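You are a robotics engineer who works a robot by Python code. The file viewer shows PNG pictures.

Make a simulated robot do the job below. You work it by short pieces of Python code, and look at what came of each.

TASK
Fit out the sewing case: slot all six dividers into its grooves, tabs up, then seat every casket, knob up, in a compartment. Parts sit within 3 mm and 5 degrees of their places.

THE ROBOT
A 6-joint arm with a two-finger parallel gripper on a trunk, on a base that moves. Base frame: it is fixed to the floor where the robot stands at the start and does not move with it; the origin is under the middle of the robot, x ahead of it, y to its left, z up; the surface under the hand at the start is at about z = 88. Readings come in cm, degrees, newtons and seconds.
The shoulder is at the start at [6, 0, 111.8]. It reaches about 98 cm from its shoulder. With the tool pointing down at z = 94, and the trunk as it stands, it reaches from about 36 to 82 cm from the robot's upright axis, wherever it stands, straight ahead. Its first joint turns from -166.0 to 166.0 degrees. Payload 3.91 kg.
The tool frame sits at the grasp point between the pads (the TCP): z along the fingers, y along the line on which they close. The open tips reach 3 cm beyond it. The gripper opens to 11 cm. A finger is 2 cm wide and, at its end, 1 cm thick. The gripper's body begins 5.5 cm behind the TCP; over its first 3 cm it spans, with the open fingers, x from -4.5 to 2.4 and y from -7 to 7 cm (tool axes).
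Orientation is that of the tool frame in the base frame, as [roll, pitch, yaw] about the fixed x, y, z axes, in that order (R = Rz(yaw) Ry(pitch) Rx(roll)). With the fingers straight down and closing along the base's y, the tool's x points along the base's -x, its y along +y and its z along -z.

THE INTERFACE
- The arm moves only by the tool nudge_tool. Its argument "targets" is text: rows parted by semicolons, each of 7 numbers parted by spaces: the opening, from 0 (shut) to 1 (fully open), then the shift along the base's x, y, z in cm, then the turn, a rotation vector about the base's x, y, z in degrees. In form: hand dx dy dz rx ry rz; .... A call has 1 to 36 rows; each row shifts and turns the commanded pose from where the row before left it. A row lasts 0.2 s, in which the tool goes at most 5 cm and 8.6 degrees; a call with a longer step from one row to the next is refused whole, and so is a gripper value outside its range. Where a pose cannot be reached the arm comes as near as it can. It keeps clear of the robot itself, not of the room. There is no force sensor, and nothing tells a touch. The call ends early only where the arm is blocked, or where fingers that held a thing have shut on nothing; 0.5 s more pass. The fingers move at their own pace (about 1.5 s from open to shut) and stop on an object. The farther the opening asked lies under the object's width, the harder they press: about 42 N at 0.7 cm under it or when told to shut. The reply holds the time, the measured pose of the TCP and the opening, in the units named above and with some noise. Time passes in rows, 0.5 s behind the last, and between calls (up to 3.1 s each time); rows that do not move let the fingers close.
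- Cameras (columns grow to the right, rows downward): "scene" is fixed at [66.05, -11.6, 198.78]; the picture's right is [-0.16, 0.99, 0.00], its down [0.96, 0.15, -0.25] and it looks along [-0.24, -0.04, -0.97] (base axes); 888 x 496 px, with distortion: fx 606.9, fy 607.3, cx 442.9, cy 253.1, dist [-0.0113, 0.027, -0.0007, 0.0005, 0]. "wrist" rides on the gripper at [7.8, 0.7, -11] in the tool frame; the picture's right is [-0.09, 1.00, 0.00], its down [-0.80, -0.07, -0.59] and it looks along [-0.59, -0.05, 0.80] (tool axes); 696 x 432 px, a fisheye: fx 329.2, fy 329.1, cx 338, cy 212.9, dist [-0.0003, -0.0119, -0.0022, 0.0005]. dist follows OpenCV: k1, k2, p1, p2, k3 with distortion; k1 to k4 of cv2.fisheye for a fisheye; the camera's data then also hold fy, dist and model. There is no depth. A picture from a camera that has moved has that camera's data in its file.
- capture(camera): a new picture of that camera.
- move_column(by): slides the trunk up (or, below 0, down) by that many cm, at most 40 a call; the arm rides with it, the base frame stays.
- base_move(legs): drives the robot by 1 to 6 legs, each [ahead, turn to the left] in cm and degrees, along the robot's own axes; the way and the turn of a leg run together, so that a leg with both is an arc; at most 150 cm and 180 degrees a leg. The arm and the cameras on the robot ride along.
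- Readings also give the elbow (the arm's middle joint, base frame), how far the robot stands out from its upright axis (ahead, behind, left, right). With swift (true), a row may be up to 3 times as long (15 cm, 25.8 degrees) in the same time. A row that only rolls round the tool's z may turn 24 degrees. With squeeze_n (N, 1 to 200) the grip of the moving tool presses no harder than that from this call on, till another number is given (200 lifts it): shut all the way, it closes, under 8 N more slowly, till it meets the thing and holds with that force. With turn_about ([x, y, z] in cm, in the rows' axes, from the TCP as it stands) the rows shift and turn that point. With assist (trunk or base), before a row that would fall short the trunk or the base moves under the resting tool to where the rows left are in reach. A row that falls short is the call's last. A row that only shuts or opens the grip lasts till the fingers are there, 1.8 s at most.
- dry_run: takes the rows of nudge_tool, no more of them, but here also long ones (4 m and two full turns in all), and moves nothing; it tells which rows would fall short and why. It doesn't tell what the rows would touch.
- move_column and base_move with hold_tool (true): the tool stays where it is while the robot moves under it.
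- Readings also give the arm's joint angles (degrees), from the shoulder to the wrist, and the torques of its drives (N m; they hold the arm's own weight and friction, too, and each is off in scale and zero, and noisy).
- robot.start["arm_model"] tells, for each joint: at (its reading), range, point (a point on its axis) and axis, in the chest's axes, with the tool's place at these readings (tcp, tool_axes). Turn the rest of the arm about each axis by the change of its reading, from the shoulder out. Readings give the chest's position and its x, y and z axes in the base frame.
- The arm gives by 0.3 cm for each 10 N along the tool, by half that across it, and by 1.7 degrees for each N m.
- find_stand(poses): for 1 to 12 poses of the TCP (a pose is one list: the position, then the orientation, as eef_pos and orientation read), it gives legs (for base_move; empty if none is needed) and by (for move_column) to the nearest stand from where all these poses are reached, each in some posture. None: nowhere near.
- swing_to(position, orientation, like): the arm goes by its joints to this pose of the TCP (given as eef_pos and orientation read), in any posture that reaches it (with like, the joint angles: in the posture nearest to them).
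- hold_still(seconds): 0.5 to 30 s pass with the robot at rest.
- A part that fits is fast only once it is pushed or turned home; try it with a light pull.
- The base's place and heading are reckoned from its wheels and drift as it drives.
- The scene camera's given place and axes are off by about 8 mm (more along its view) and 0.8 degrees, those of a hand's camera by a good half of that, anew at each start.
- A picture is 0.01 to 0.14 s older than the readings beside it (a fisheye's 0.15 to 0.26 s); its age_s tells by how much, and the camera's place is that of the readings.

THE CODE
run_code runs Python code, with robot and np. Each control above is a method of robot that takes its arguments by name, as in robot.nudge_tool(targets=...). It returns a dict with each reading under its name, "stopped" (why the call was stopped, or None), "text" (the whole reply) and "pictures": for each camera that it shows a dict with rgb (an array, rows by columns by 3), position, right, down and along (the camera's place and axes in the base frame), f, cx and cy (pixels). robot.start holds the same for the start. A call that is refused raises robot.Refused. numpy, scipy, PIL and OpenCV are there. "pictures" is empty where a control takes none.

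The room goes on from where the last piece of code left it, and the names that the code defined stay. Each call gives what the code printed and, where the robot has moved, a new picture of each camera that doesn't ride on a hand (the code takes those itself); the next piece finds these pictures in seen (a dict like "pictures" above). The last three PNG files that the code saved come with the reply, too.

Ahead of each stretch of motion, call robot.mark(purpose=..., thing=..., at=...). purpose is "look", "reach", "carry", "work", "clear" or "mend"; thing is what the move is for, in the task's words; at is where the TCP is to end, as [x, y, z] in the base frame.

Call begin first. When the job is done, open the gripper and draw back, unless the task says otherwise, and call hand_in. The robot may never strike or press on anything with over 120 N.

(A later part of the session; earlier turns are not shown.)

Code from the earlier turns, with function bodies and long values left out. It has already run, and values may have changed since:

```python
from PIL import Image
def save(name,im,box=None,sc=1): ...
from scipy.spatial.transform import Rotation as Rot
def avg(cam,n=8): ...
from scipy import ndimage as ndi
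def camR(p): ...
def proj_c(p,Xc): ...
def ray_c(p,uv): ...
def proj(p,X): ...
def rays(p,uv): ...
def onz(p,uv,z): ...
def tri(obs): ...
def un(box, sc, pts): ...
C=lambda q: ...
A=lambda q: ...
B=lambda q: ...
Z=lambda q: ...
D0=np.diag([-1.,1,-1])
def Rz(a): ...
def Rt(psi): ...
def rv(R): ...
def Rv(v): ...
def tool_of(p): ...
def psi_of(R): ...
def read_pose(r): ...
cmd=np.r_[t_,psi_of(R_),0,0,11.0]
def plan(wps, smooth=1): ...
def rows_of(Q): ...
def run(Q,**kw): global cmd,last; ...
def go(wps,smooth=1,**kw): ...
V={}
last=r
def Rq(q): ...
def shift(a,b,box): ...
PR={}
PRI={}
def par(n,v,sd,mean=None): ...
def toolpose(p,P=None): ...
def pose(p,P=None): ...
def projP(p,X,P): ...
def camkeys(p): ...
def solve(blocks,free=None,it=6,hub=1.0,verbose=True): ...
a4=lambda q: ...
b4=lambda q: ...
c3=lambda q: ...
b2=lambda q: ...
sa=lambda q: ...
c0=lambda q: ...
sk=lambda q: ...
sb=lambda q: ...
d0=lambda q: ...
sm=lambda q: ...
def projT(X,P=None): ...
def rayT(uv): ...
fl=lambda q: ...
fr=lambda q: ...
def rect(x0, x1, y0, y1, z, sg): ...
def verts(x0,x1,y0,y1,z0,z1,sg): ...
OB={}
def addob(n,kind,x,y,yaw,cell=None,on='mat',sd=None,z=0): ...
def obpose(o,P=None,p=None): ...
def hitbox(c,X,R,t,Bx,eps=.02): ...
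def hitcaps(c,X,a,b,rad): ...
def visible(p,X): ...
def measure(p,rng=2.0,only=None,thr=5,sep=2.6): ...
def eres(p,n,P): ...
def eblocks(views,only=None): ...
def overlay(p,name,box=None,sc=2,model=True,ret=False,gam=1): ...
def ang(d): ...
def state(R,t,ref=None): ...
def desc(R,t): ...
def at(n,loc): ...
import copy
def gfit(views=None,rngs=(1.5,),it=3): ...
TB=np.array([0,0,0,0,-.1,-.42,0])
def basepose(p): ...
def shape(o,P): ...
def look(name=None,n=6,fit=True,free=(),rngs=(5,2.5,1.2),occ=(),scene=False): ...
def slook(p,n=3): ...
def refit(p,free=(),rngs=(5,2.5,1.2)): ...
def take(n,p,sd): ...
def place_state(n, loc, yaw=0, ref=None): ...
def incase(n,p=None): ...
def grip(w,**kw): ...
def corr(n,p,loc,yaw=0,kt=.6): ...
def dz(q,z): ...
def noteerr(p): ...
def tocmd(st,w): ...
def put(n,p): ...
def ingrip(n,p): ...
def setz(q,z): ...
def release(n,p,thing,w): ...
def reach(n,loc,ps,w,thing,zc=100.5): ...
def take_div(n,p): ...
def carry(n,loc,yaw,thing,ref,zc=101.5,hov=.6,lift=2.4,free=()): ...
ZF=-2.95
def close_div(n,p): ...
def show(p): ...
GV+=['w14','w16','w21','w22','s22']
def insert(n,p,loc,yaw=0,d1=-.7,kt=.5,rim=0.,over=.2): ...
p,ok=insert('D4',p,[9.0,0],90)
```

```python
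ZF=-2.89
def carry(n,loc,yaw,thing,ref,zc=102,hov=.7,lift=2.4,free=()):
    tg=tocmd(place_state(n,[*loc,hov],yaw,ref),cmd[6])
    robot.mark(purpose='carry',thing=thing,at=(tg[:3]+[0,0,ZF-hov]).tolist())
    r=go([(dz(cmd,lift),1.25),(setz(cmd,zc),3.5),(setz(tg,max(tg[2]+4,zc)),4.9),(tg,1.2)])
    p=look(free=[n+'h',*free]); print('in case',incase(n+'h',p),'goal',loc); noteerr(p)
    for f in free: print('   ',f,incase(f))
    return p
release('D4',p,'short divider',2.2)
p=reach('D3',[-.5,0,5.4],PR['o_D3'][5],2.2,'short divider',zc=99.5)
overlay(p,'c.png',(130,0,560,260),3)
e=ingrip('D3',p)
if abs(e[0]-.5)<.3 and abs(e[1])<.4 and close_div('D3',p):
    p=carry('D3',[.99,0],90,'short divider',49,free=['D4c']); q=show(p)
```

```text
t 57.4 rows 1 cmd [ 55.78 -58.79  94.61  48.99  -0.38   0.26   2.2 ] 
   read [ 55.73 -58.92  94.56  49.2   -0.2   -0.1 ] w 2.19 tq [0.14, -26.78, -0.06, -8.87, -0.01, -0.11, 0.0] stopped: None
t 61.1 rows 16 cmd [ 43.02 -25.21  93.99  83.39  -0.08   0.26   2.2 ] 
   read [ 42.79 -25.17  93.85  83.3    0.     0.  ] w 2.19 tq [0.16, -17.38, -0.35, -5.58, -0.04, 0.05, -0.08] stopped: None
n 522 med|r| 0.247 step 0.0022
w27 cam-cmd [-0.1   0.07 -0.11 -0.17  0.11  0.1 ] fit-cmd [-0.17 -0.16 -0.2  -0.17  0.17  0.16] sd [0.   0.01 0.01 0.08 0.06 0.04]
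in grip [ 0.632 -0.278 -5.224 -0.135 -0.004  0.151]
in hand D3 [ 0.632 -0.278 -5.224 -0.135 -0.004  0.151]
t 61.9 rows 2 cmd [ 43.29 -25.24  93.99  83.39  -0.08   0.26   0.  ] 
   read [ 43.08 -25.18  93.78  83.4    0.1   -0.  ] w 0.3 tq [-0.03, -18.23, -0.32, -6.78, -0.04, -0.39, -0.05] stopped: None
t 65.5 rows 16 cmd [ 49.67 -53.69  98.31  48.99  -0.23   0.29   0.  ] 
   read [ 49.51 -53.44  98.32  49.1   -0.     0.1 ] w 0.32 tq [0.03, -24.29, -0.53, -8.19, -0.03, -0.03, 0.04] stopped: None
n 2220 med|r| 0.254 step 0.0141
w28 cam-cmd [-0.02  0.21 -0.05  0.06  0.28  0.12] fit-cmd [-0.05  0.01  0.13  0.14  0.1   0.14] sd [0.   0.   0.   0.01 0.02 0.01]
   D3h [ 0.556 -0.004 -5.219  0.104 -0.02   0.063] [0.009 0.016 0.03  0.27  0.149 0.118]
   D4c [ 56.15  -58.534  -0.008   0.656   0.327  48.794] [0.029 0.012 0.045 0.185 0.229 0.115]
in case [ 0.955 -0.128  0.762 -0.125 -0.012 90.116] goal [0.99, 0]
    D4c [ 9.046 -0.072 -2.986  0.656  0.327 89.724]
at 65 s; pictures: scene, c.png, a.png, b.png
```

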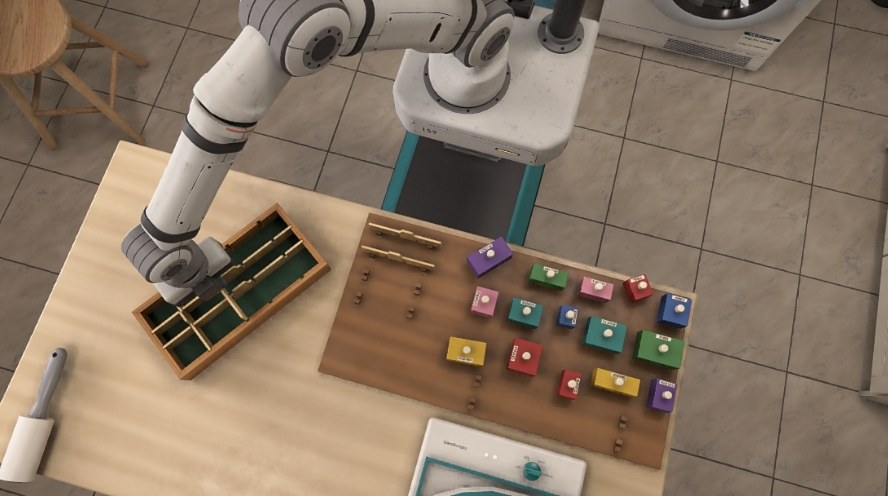

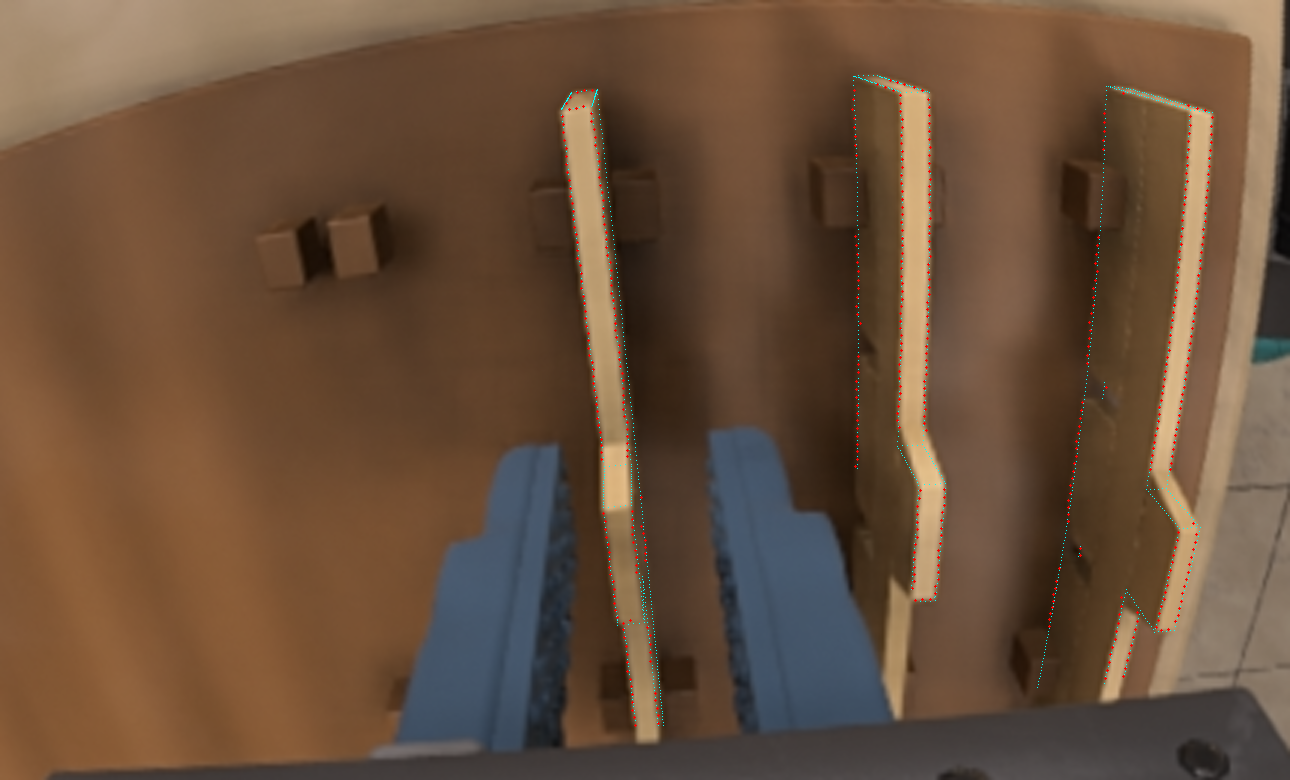

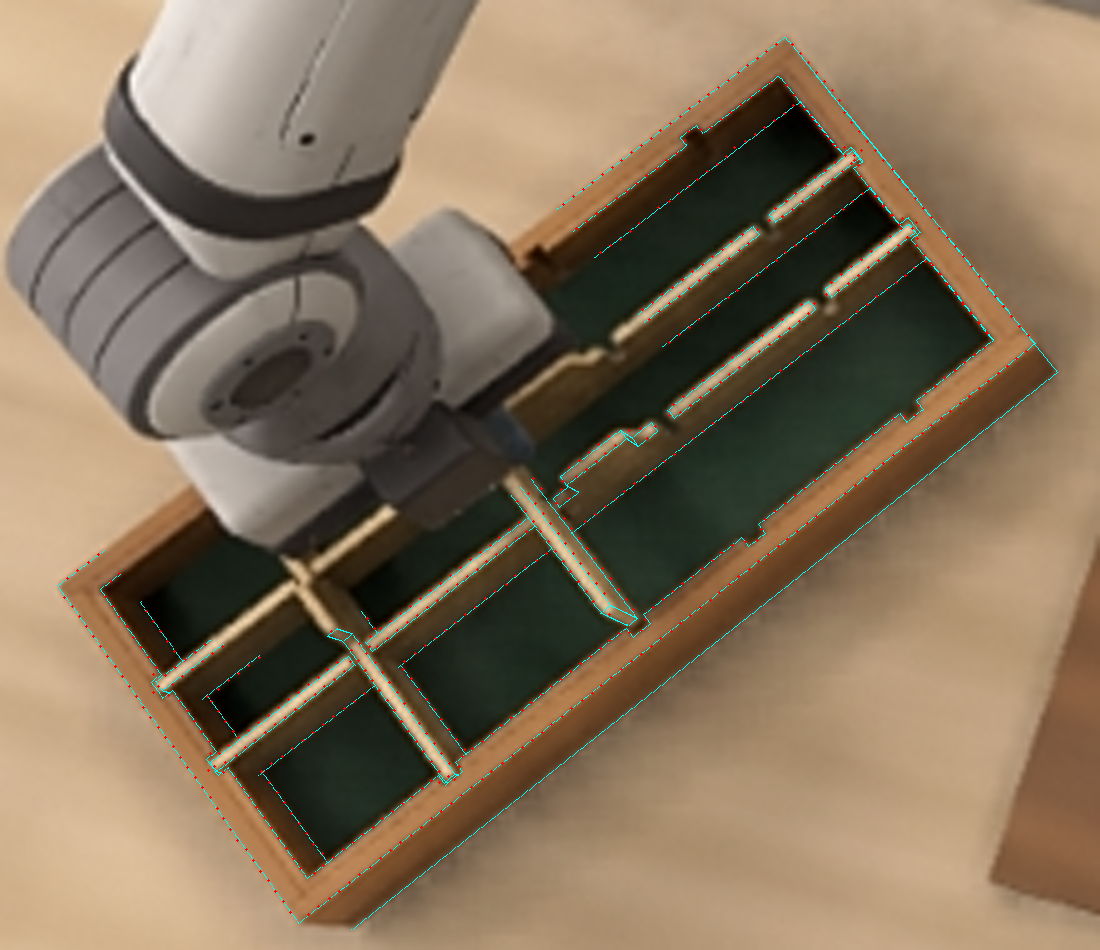

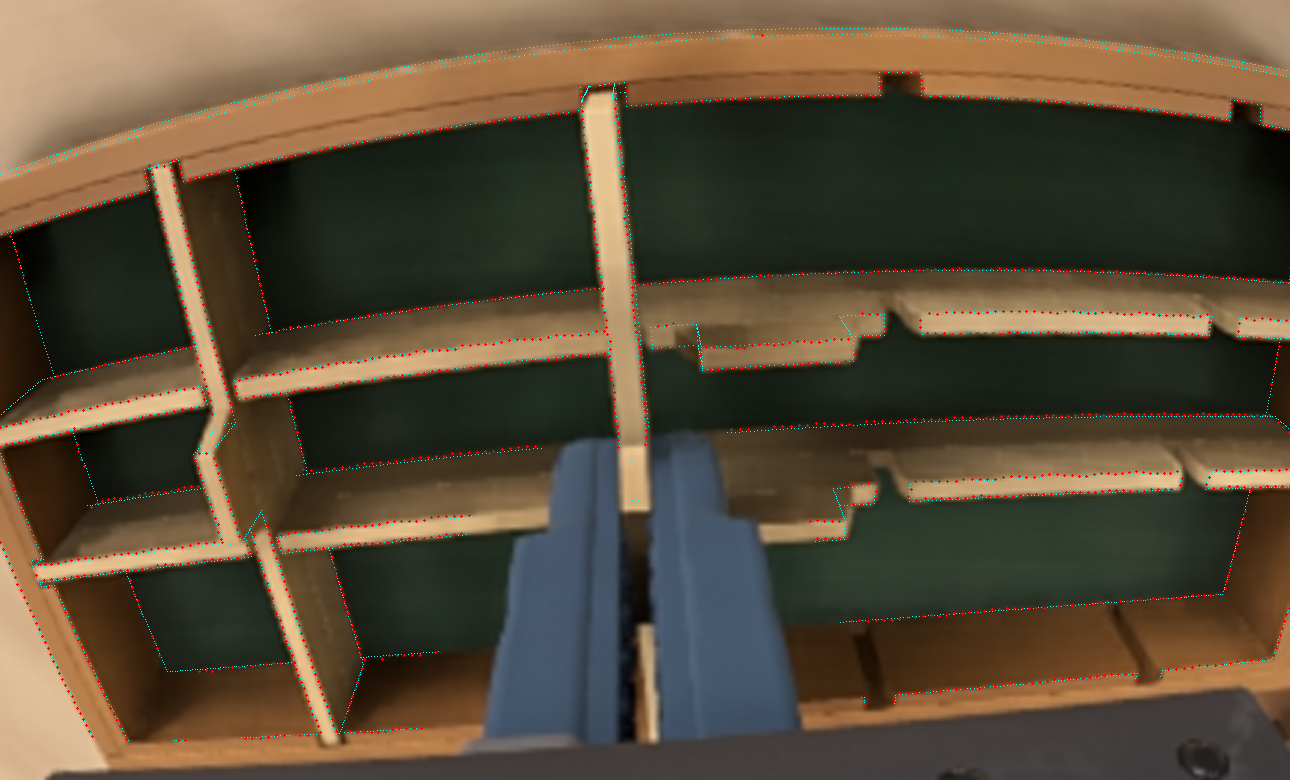

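```python
p,ok=insert('D3',p,[.99,0],90); print(ok); q=show(p)
```

```text
t 67.2 rows 8 cmd [ 49.78 -53.62  96.85  48.87  -0.17   0.3    0.  ] 
   read [ 49.71 -53.56  97.03  49.    -0.2   -0.5 ] w 0.32 tq [-2.95, -19.72, -0.2, -6.18, 0.38, -0.01, -0.07] stopped: None
n 2266 med|r| 0.234 step 0.0015
w30 cam-cmd [-0.14  0.19  0.34  0.17  0.11 -0.43] fit-cmd [-0.12 -0.02  0.37  0.16 -0.07 -0.51] sd [0.   0.   0.   0.01 0.02 0.01]
   D3h [ 0.611 -0.003 -5.221  0.135 -0.008 -0.036] [0.013 0.016 0.03  0.267 0.147 0.118]
mouth [ 0.973  0.047 -0.452 -0.205 -0.646 89.921] dtq 4.6
t 68.6 rows 6 cmd [ 49.77 -53.64  94.33  48.91  -0.17   0.3    0.  ] 
   read [ 49.66 -53.6   96.12  49.    -0.2   -0.4 ] w 0.29 tq [-2.69, -2.09, -0.32, 0.72, 0.39, -1.81, -0.13] stopped: None
n 836 med|r| 0.487 step 0.0074
w31 cam-cmd [-0.2   0.19  1.8   0.11  0.11 -0.24] fit-cmd [-0.15  0.12  1.54  0.1   0.74 -0.1 ] sd [0.01 0.01 0.01 0.02 0.04 0.01]
   D3h [ 0.658  0.002 -5.222  0.252 -0.03  -0.213] [0.011 0.016 0.03  0.247 0.144 0.116]
home [ 0.787  0.118 -1.805  0.722 -0.255 89.725] dtq 22.2
False
at 69 s; pictures: scene, a.png, b.png
```

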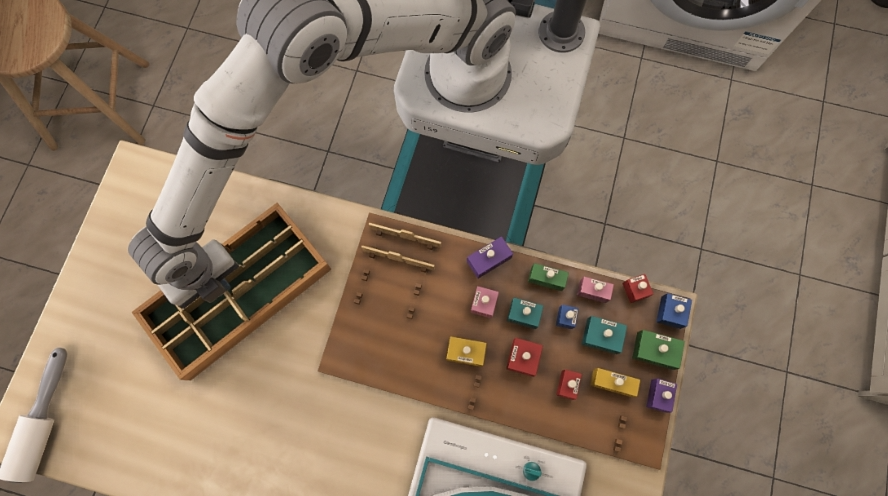

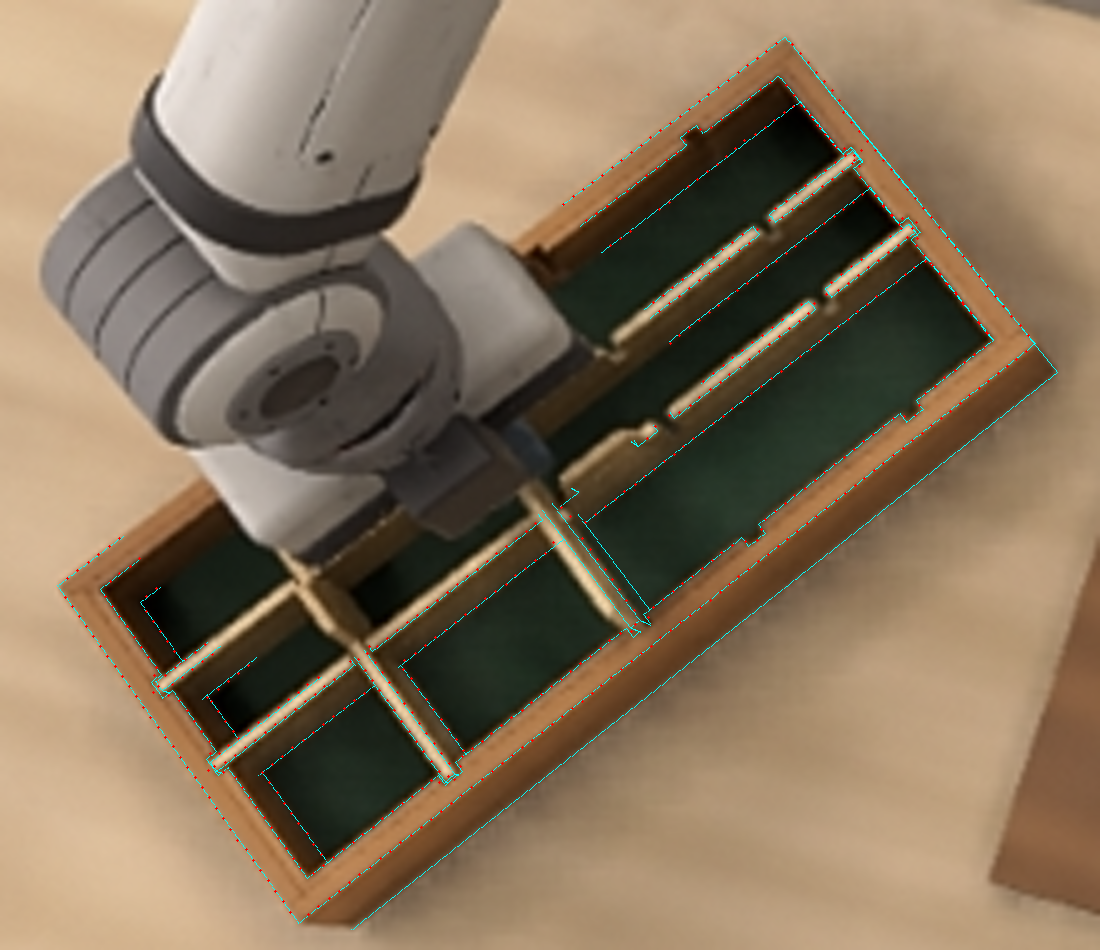

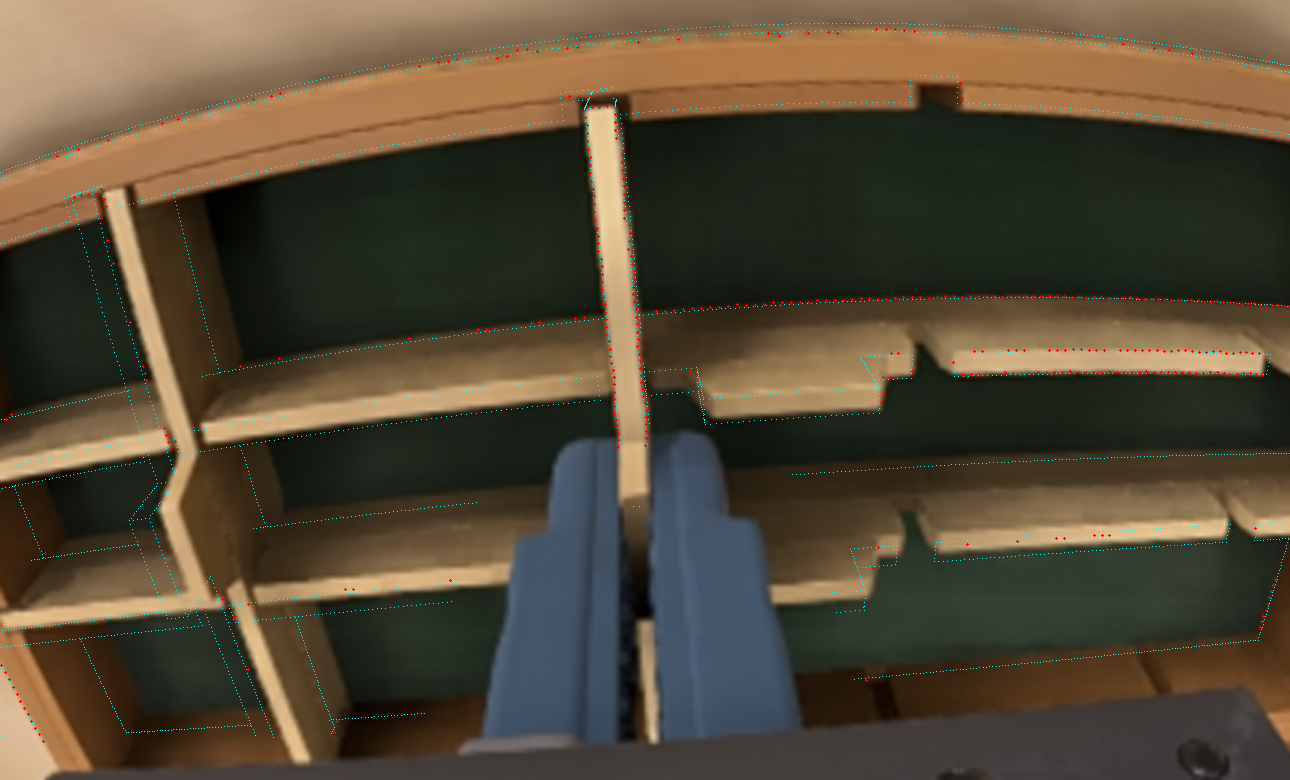

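```python
def basepose(p,usecmd=True):
    ps=p['cmd'][3]; a=(state(*tool_of(p),ps)+state(*read_pose(p['read']),ps))/2; c=(p['cmd']+TB)[:6]
    q=a+np.clip(c-a,-.3,.3)/3*usecmd
    p['_tool']=(Rq(q),q[:3].copy())
basepose(p,False); PR['v_'+p['name']][:]=0
p['obs'].remove('D3h'); p['occ']=['D3h']; refit(p)
p['obs'].append('D3h'); p['occ']=[]
hold0=copy.deepcopy(PRI['o_D3h'])
par('o_D3h',[.8,0,-4.95,.1,-8,0],[.5,.04,.5,.3,6,.25])
for rng in(8,5,3,1.5):
    measure(p,rng,only=['D3h']); measure(q,min(rng,3),only=['D3h']); sd=solve(eblocks([p['name'],q['name']],only=['D3h']),free=['o_D3h'],it=5,hub=rng)
print(PR['o_D3h'],sd,incase('D3h',p))
Rc,tc=obpose(OB['case']); R,t=obpose(OB['D3h'],PR,p)
for x in(-6.89,-2.25,1.25,6.89): print(x,Rc.T@(R@[x,0,0]+t-tc),Rc.T@(R@[x,0,2.89]+t-tc))
a=overlay(q,'',(205,275,265,335),11,ret=True); b=overlay(q,'',(205,275,265,335),11,model=False,ret=True); Image.fromarray(np.hstack([a,b])).save('a.png')
overlay(p,'b.png',(130,0,560,260),3)
Image.fromarray(np.hstack([overlay(V[v],'',(305,10,365,90),7,model=False,ret=True,gam=.7) for v in('w28','w30','w31')])).save('c.png')
```

```text
n 2215 med|r| 0.236 step 0.0011
w31 cam-cmd [-0.2   0.19  1.8   0.11  0.11 -0.24] fit-cmd [-0.17 -0.1   2.14  0.1  -0.3  -0.52] sd [0.   0.   0.   0.01 0.02 0.01]
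n 129 med|r| 0.438 step 0.0044
n 126 med|r| 0.278 step 0.0038
n 119 med|r| 0.243 step 0.0336
n 131 med|r| 0.257 step 0.0266
[ 0.926  0.011 -4.757  0.25  -5.74  -0.076] {'o_D3h': array([0.078, 0.016, 0.141, 0.26 , 1.318, 0.111])} [ 0.994  0.238 -0.732 -0.322 -6.379 89.921]
-6.89 [ 0.985 -6.609 -1.498] [ 0.968 -6.931  1.374]
-2.25 [ 0.991 -1.998 -0.982] [ 0.975 -2.319  1.89 ]
1.25 [ 0.996  1.48  -0.593] [0.979 1.159 2.279]
6.89 [1.004 7.085 0.033] [0.987 6.764 2.906]
at 69 s; pictures: a.png, b.png, c.png
```

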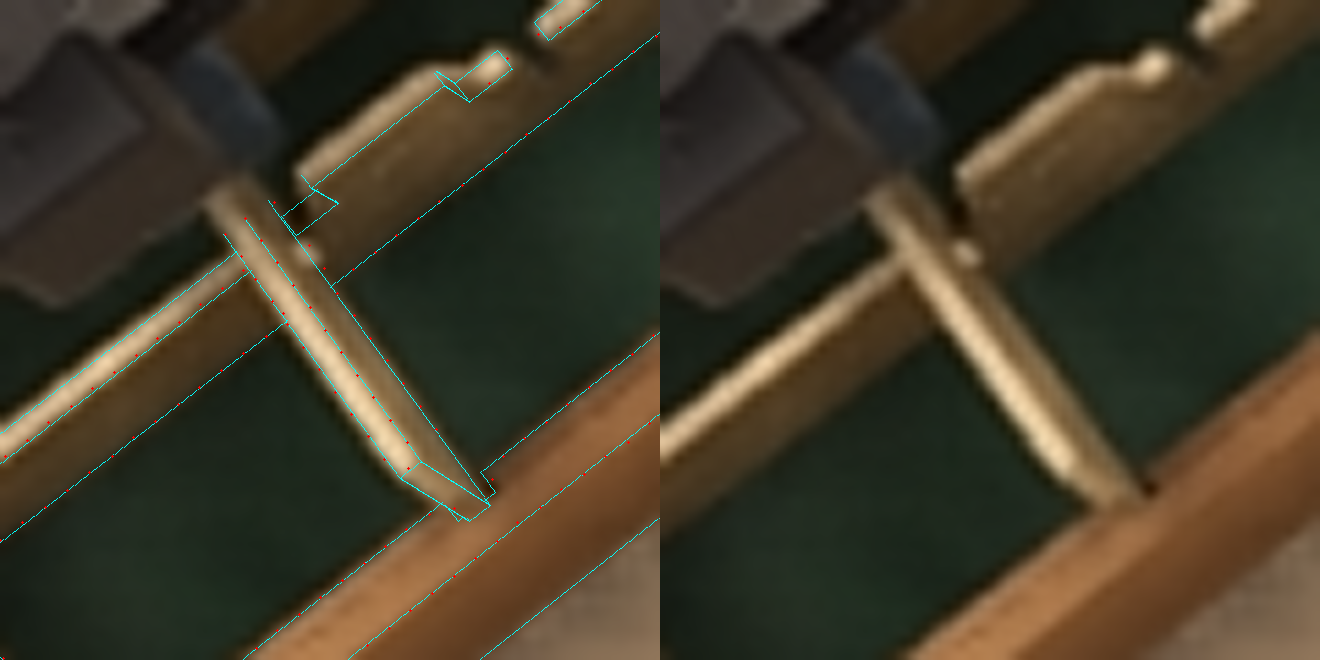

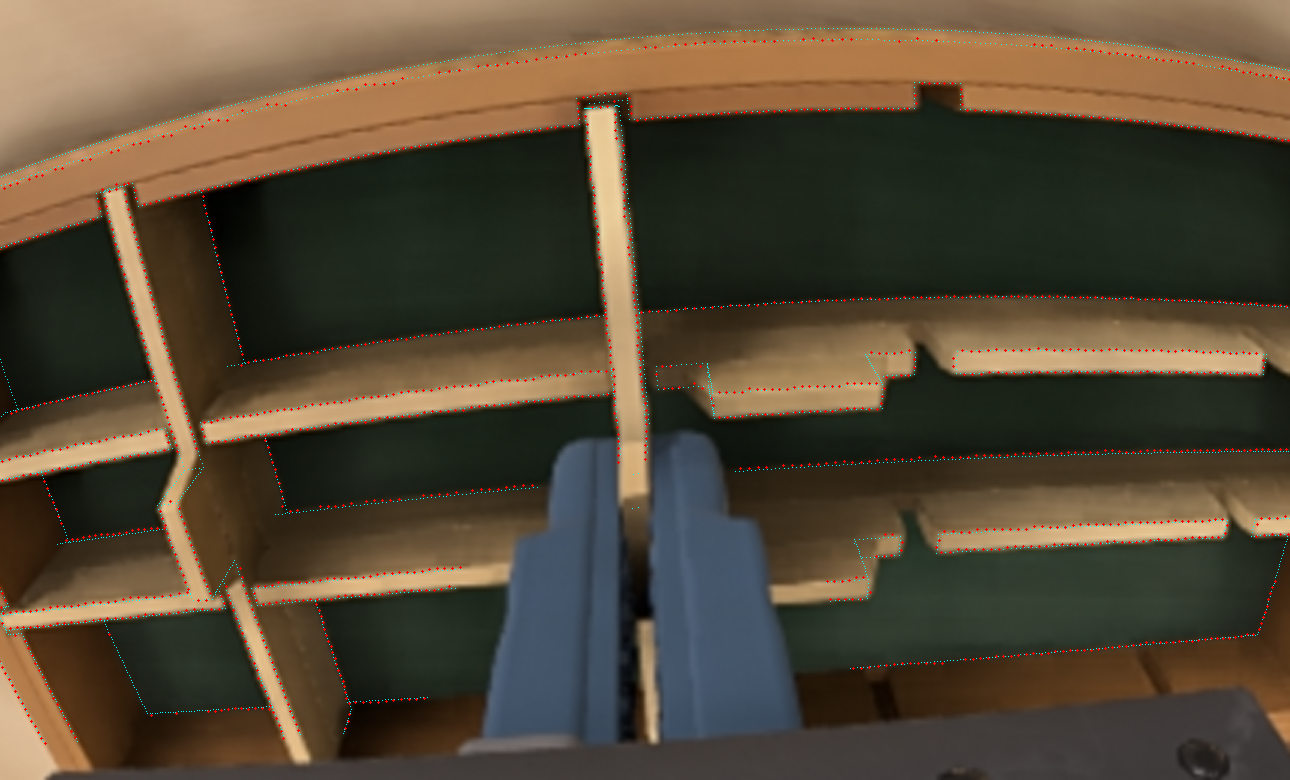

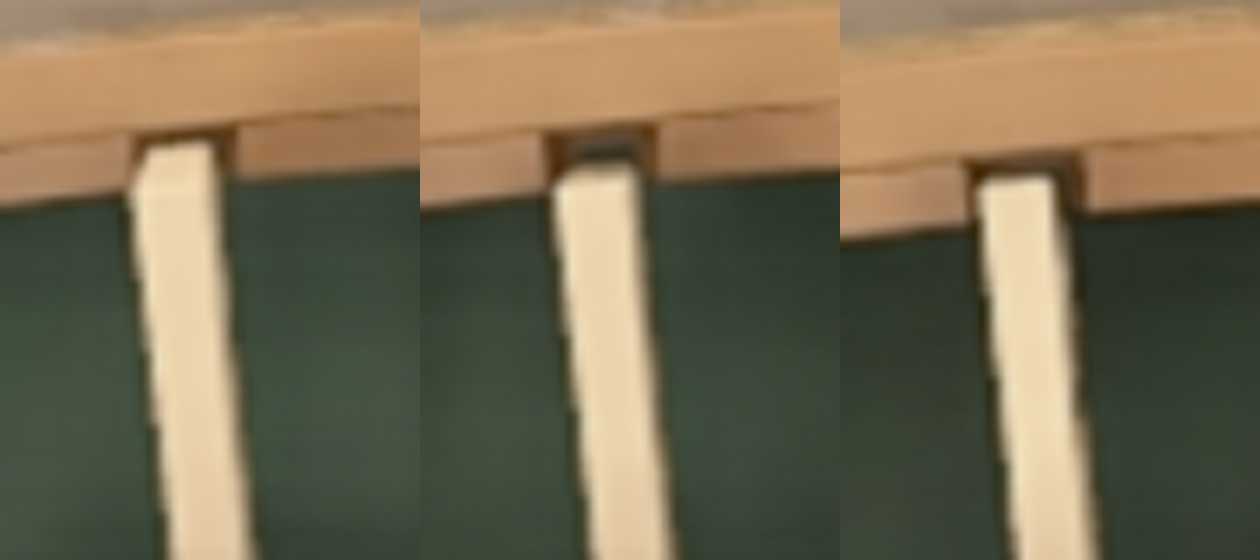

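```python
def prof(p,uv0,uv1,n=200):
    s_=np.linspace(0,1,n); uv=np.array(uv0)+(np.array(uv1)-np.array(uv0))*s_[:,None]
    return uv,ndi.map_coordinates(p['rgb'].mean(2).astype(float),[uv[:,1],uv[:,0]],order=3)
for v in('w28','w30','w31'):
    out=[]
    for row in(45,60,80,100,140):
        ws=[]
        for rr in range(row-5,row+6):
            uv,I=prof(V[v],[318,rr],[350,rr],321); g=np.gradient(I); ws.append(uv[g.argmin(),0]-uv[g.argmax(),0])
        out.append(round(np.mean(ws),2))
    uv,I=prof(V[v],[340,140],[343,180],401); g=np.gradient(I)
    uv2,I2=prof(V[v],[329.5,30],[330.5,42],121); g2=np.gradient(I2)
    print(v,out,'tab foot',uv[g.argmax(),1],'tab top',uv[g.argmin(),1],'end',uv2[g2.argmax(),1])
for th in(0,-3,-6,-8,-9,-10,-11):
    piv=np.array([0,0,-2.2]); R_=Rv([0,th,0]); t_=piv+R_@(np.array([.556,0,-5.22])-piv)
    X=np.array([[-6.89,0,2.89],[-1.82,0,2.89],[-1.516,0,4.175],[-6.3,-.2,2.89],[-6.3,.2,2.89]])@R_.T+t_
    uv=projT(X@D0); Rw,tw=toolpose(p); far=Rc.T@(Rw@D0@(R_@[6.89,0,0]+t_)+tw-tc); l1=Rc.T@(Rw@D0@(R_@[-2.25,0,0]+t_)+tw-tc)
    print(th,t_,uv[:3,1],round(uv[4,0]-uv[3,0],2),far,l1)
Image.fromarray(np.hstack([overlay(V[v],'',(305,125,375,250),6,model=False,ret=True,gam=.8) for v in('w28','w30','w31')])).save('c.png')
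```

```text
w28 [np.float64(11.54), np.float64(11.07), np.float64(10.98), np.float64(10.0), np.float64(9.86)] tab foot 148.4 tab top 169.8 end 30.4
w30 [np.float64(10.34), np.float64(10.62), np.float64(10.44), np.float64(10.05), np.float64(9.75)] tab foot 148.3 tab top 168.4 end 35.0
w31 [np.float64(10.25), np.float64(10.45), np.float64(10.45), np.float64(10.05), np.float64(9.84)] tab foot 146.8 tab top 164.4 end 35.3
0 [ 0.556  0.    -5.22 ] [ 32.993 146.706 166.247] 10.09 [ 1.017  6.762 -1.122] [ 1.007 -2.377 -1.224]
-3 [ 0.713  0.    -5.187] [ 32.638 146.258 164.425] 9.87 [ 1.013  6.906 -0.727] [ 1.008 -2.216 -1.306]
-6 [ 0.869  0.    -5.145] [ 32.699 145.887 162.633] 9.66 [ 1.009  7.028 -0.324] [ 1.009 -2.051 -1.381]
-8 [ 0.971  0.    -5.113] [ 32.957 145.682 161.458] 9.53 [ 1.007  7.098 -0.053] [ 1.01  -1.938 -1.425]
-9 [ 1.022  0.    -5.096] [ 33.148 145.593 160.878] 9.46 [1.005 7.13  0.084] [ 1.01  -1.881 -1.446]
-10 [ 1.072  0.    -5.078] [ 33.379 145.512 160.301] 9.4 [1.004 7.159 0.221] [ 1.01  -1.824 -1.466]
-11 [ 1.122  0.    -5.058] [ 33.65 145.44 159.73] 9.33 [1.003 7.185 0.359] [ 1.011 -1.767 -1.485]
at 69 s; pictures: c.png
```

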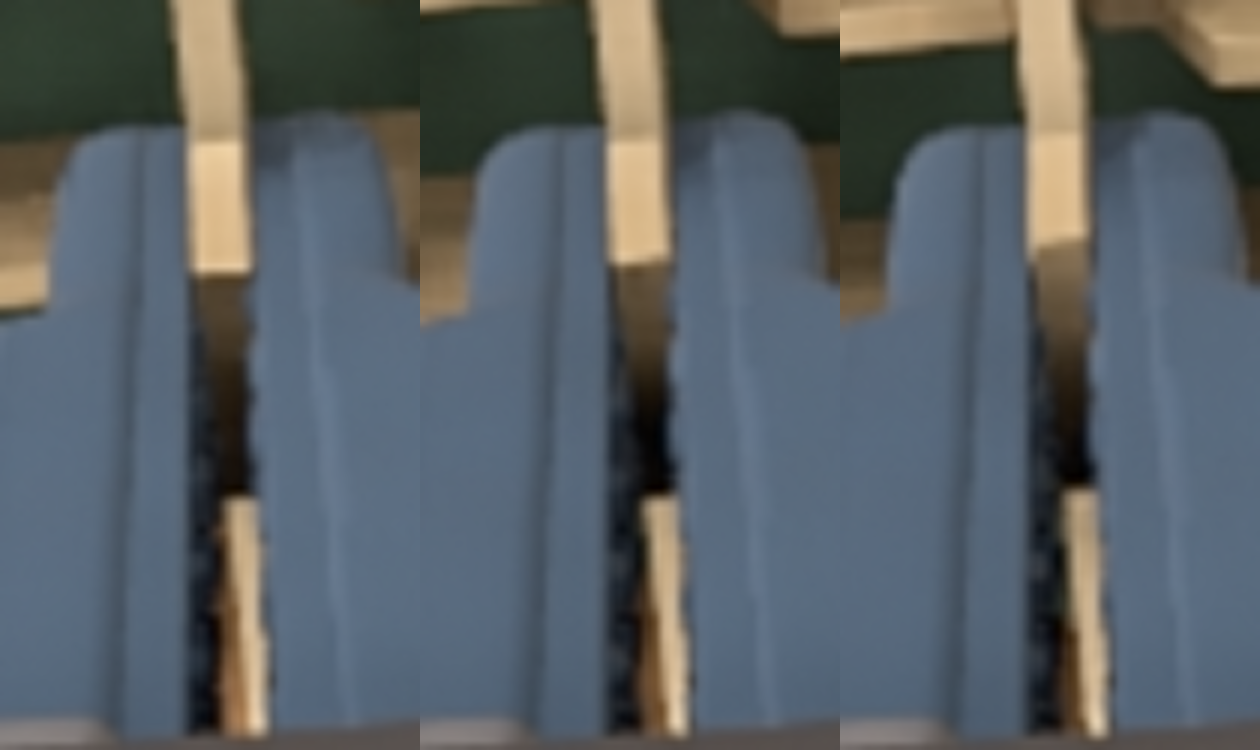

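```python
par('o_D3h',[1.06,0,-5.10,.15,-8.3,0],[.02,.04,.02,.3,.3,.25])
def st_for(n,anchor,goal,eul):
    # tool state: object point 'anchor' at case-frame 'goal', object euler (case frame) eul
    Rc,tc=obpose(OB['case']); q=PR['o_'+n+'h']; Ro=Rot.from_euler('xyz',q[3:],degrees=True).as_matrix()
    Rw=Rc@Rot.from_euler('xyz',eul,degrees=True).as_matrix(); to=Rc@np.array(goal,float)+tc-Rw@np.array(anchor,float)
    Rh=Rw@Ro.T; return state(Rh@D0,to-Rh@q[:3])
def errof(p): return state(*toolpose(p),p['cmd'][3])-p['cmd'][:6]
def corners(n,p,pts_):
    Rc,tc=obpose(OB['case']); R,t=obpose(OB[n],PR,p); return (np.array(pts_,float)@R.T+t-tc)@Rc
HS=6.89; ENDS=[[-HS,0,0],[HS,0,0]]
E0=errof(V['w28'])
t1=np.r_[st_for('D3',[-HS,0,0],[.99,-6.58,-1.6],[0,-8.3,90])-E0,0]
t2=np.r_[st_for('D3',[-HS,0,0],[.99,-6.88,-.35],[0,-3.3,90])-E0,0]
print(cmd,t1,t2)
robot.mark(purpose='mend',thing='short divider',at=t2[:3].tolist())
r=go([(t1,.8),((t1+t2)/2,.3),(t2,.3)])
p=look(); print(incase('D3h',p),corners('D3h',p,ENDS)); q=slook(p); measure(q,1.5)
a=overlay(q,'',(205,275,265,335),11,ret=True); b=overlay(q,'',(205,275,265,335),11,model=False,ret=True); Image.fromarray(np.hstack([a,b])).save('a.png')
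overlay(p,'b.png',(260,0,420,200),6)
```

```text
[ 49.772 -53.644  94.332  48.911  -0.169   0.297   0.   ] [ 49.61  -53.827  96.821  48.913  -0.151   0.283   0.   ] [ 49.747 -53.669  97.546  48.913  -0.152   5.283   0.   ]
t 70.9 rows 10 cmd [ 49.75 -53.67  97.55  48.91  -0.15   5.28   0.  ] 
   read [ 49.75 -53.58  97.6   49.     0.     5.1 ] w 0.32 tq [1.1, -23.92, -0.17, -7.87, -0.26, -0.06, -0.05] stopped: None
n 2266 med|r| 0.345 step 0.0019
w33 cam-cmd [0.09 0.17 0.03 0.15 0.2  0.15] fit-cmd [-0.04 -0.05  0.   -0.11  0.14 -0.31] sd [0.   0.   0.   0.01 0.03 0.01]
[ 1.038 -0.006 -0.077  0.042 -3.748 89.753] [[ 1.008 -6.882 -0.527]
 [ 1.067  6.869  0.373]]
at 71 s; pictures: scene, a.png, b.png
```

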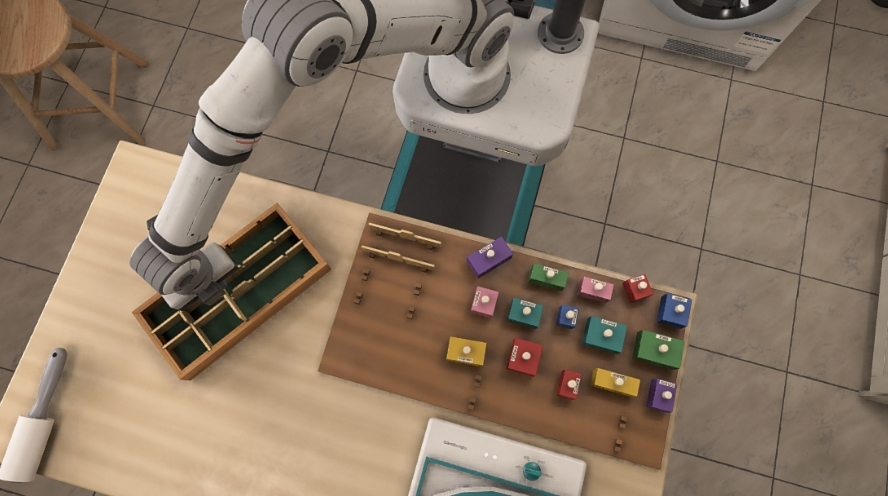

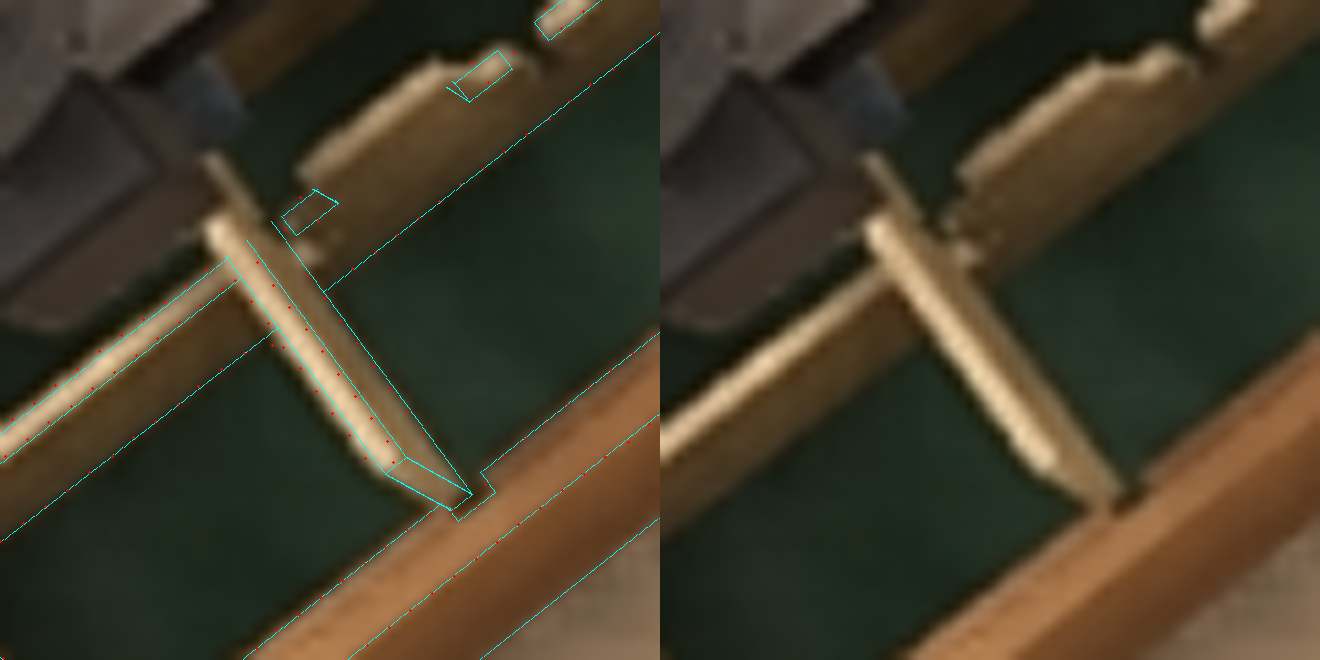

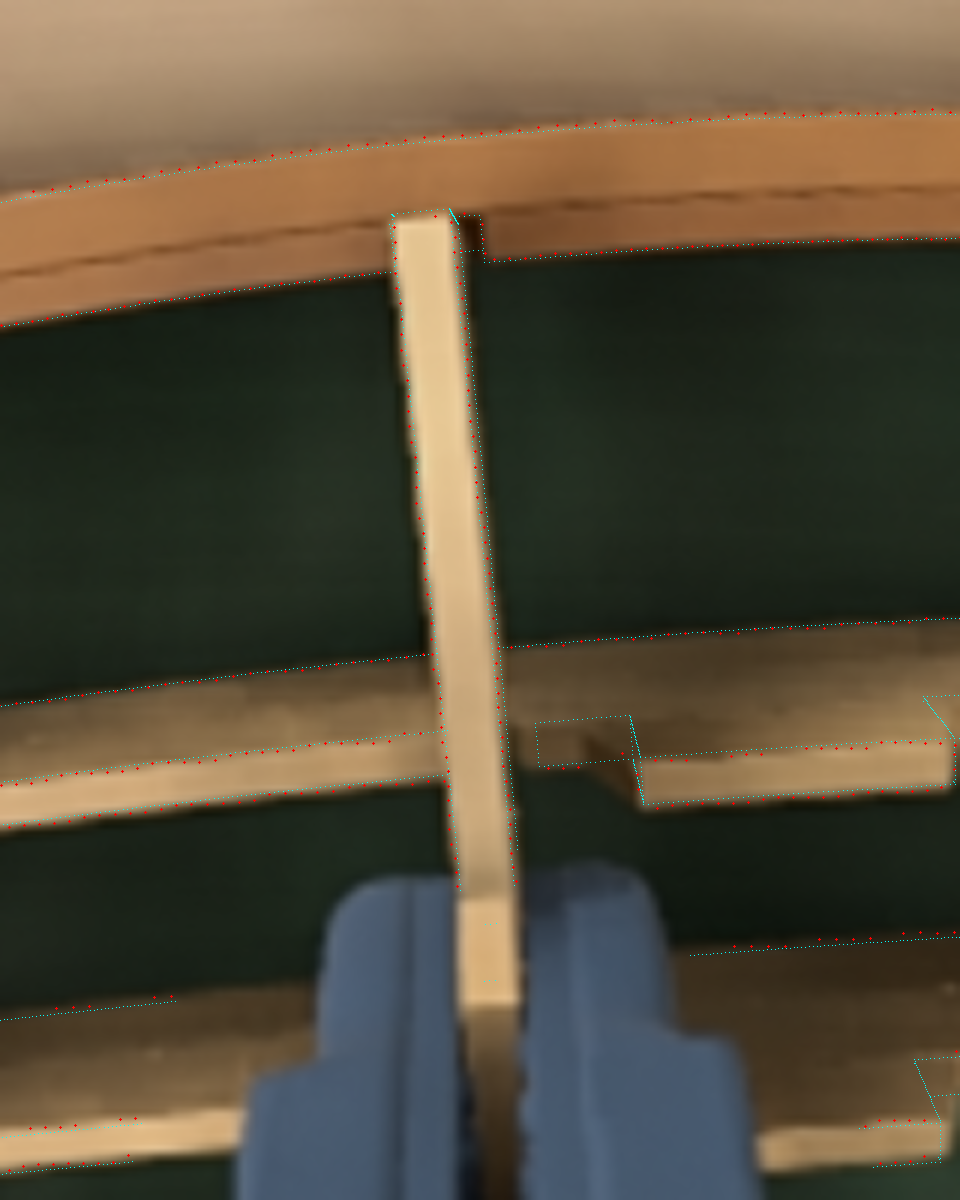

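```python
def feats(p):
    uv,I=prof(p,[340,140],[343,180],401); g=np.gradient(I)
    uv2,I2=prof(p,[329.5,30],[330.5,42],121); g2=np.gradient(I2)
    return np.array([uv2[g2.argmax(),1],uv[g.argmax(),1],uv[g.argmin(),1]])
def fpred(qq):
    X=np.array([[-6.89,0,2.89],[-1.82,0,2.89],[-1.516,0,4.175]])@Rot.from_euler('xyz',qq[3:],degrees=True).as_matrix().T+qq[:3]
    return projT(X@D0)[:,1]
f0=fpred(np.array([.632,0,-5.224,0,0,0])); foff=feats(V['w28'])-f0; foff[0]=0; print(f0,foff,feats(p),feats(V['w22']),fpred(PR['o_D4h']))
par('o_D3h',[1.1,0,-5.10,.15,-8,0],[.3,.04,.3,.3,3,.25])
fb=(['o_D3h'],lambda P:(fpred(P['o_D3h'])+foff-feats(p))/.25)
for n in('L1c','L2c','D4c'): PRI['o_'+n]=(np.r_[PR['o_'+n][:2],.085,0,0,PR['o_'+n][5]],np.array([.1,.1,.03,1.5,.05,.4]))
for i in range(2):
    measure(p,1.5); measure(q,1.5)
    sd=solve(eblocks([p['name'],q['name']])+[fb],free=['o_D3h','v_'+p['name'],'o_L1c','o_L2c','o_D4c'],it=6,hub=2)
print(PR['o_D3h'],sd['o_D3h'],fb[1](PR)); print(incase('D3h',p),corners('D3h',p,ENDS)); 
for n in('L1c','L2c','D4c'): print(n,incase(n))
a=overlay(q,'',(205,275,265,335),11,ret=True); b=overlay(V['s25'],'',(170,305,230,365),11,ret=True); Image.fromarray(np.hstack([a,b])).save('a.png')
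Image.fromarray(np.hstack([overlay(V[v],'',(310,15,350,55),10,ret=True,gam=.7) for v in('w22','w24','w25','w33')])).save('c.png')
```

```text
[ 34.81  148.188 167.783] [0.    0.212 2.017] [ 36.2 149.4 166.9] [ 30.3 162.2 164.1] [ 30.923 144.523 163.873]
n 2657 med|r| 0.221 step 0.0032
n 2647 med|r| 0.218 step 0.0014
[ 1.148 -0.003 -4.919  0.21  -9.362 -0.01 ] [0.02  0.015 0.044 0.264 0.483 0.106] [-0.577  0.553 -0.066]
[ 1.066  0.109  0.085  0.229 -4.647 89.763] [[ 1.038 -6.758 -0.474]
 [ 1.095  6.977  0.643]]
L1c [ 0.009 -2.251 -2.91  -0.237 -0.024 -0.01 ]
L2c [ 0.013  1.228 -2.902 -0.242 -0.079 -0.132]
D4c [ 9.025 -0.051 -2.912  0.504  0.005 89.993]
at 71 s; pictures: a.png, c.png
```

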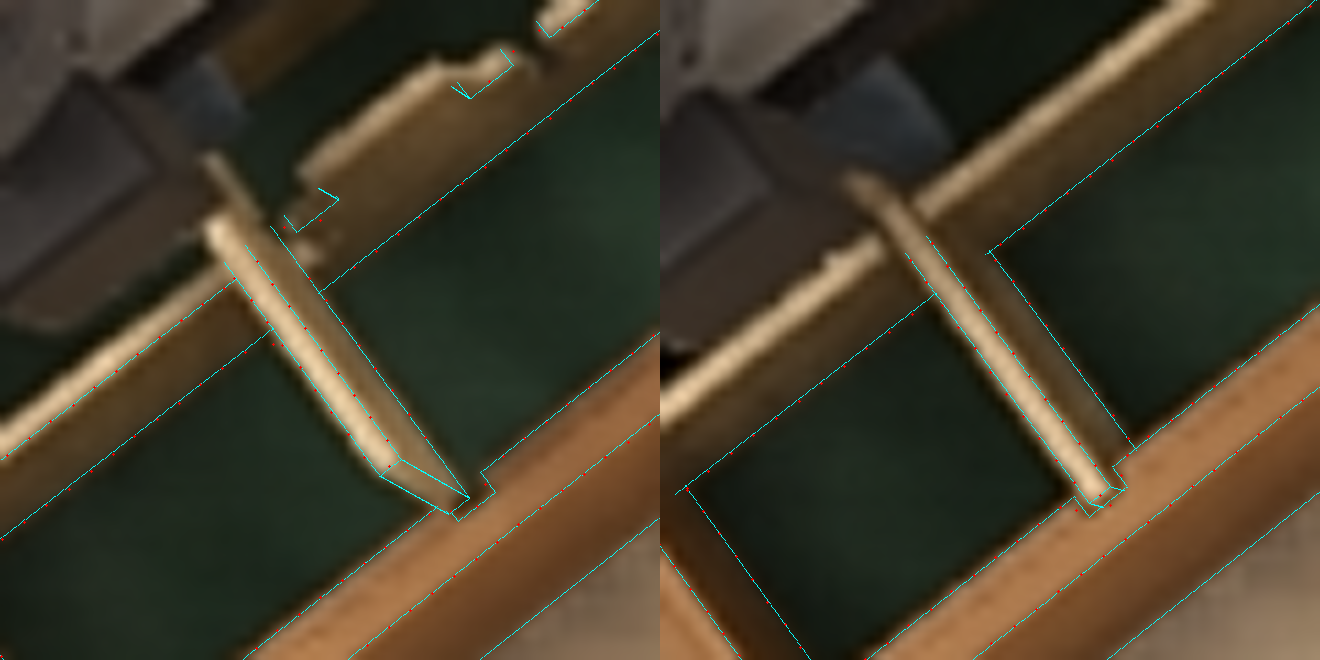

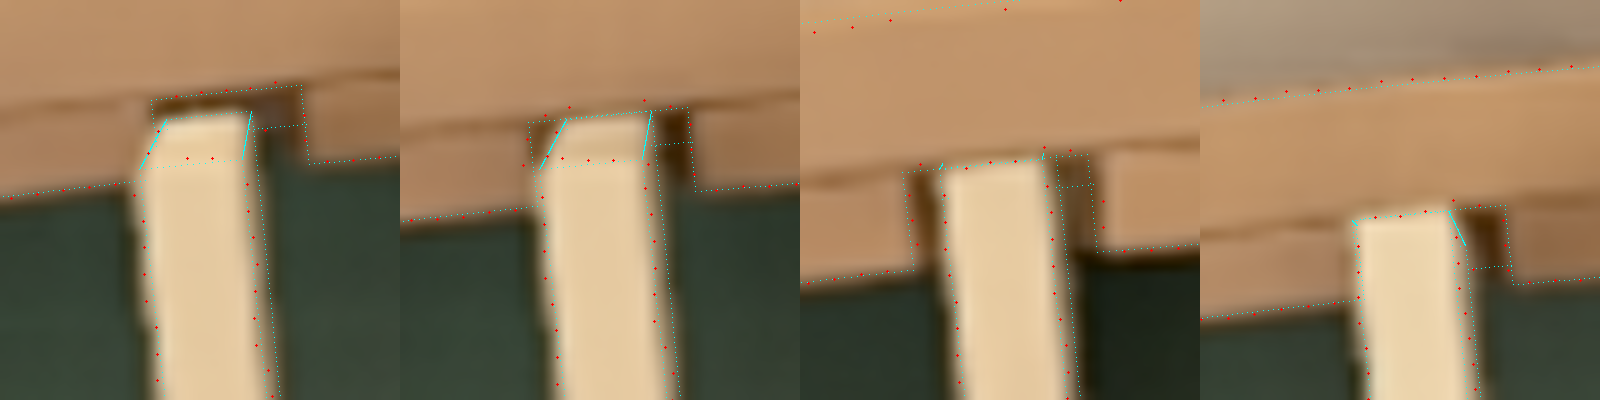

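```python
E0=errof(p); print(E0)
t1=np.r_[st_for('D3',[-HS,0,0],[.99,-6.95,-.5],[0,-3.2,90])-E0,0]
t2=np.r_[st_for('D3',[-HS,0,0],[.99,-6.96,-.55],[0,-1.2,90])-E0,0]
t3=np.r_[st_for('D3',[-HS,0,0],[.99,-6.92,-.95],[0,-.3,90])-E0,0]
robot.mark(purpose='mend',thing='short divider',at=(t3[:3]-[0,0,2]).tolist())
r=go([(t1,.2),(t2,.15),(t3,.3)])
p=look(); print(feats(p),incase('D3h',p),corners('D3h',p,ENDS)); q=slook(p); measure(q,1.5)
a=overlay(q,'',(205,275,265,335),11,ret=True); b=overlay(q,'',(205,275,265,335),11,model=False,ret=True); Image.fromarray(np.hstack([a,b])).save('a.png')
overlay(p,'b.png',(260,0,420,230),5)
```

```text
[ 0.006 -0.057 -0.008 -0.067  0.171 -0.568]
t 72.8 rows 9 cmd [ 49.83 -53.43  96.59  49.11  -0.38   9.63   0.  ] 
   read [ 49.73 -53.23  96.59  49.1   -0.4    9.3 ] w 0.32 tq [0.08, -24.33, -0.71, -7.62, -0.26, -0.07, 0.0] stopped: None
n 2242 med|r| 0.228 step 0.002
w35 cam-cmd [ 0.05  0.24  0.07 -0.14  0.12 -0.05] fit-cmd [ 0.02 -0.07  0.15 -0.11  0.05 -0.06] sd [0.   0.   0.   0.01 0.02 0.01]
[ 35.8 149.4 166.8] [ 1.028 -0.044 -0.76  -0.218 -0.207 89.993] [[ 1.027 -6.934 -0.785]
 [ 1.029  6.846 -0.735]]
at 73 s; pictures: scene, a.png, b.png
```

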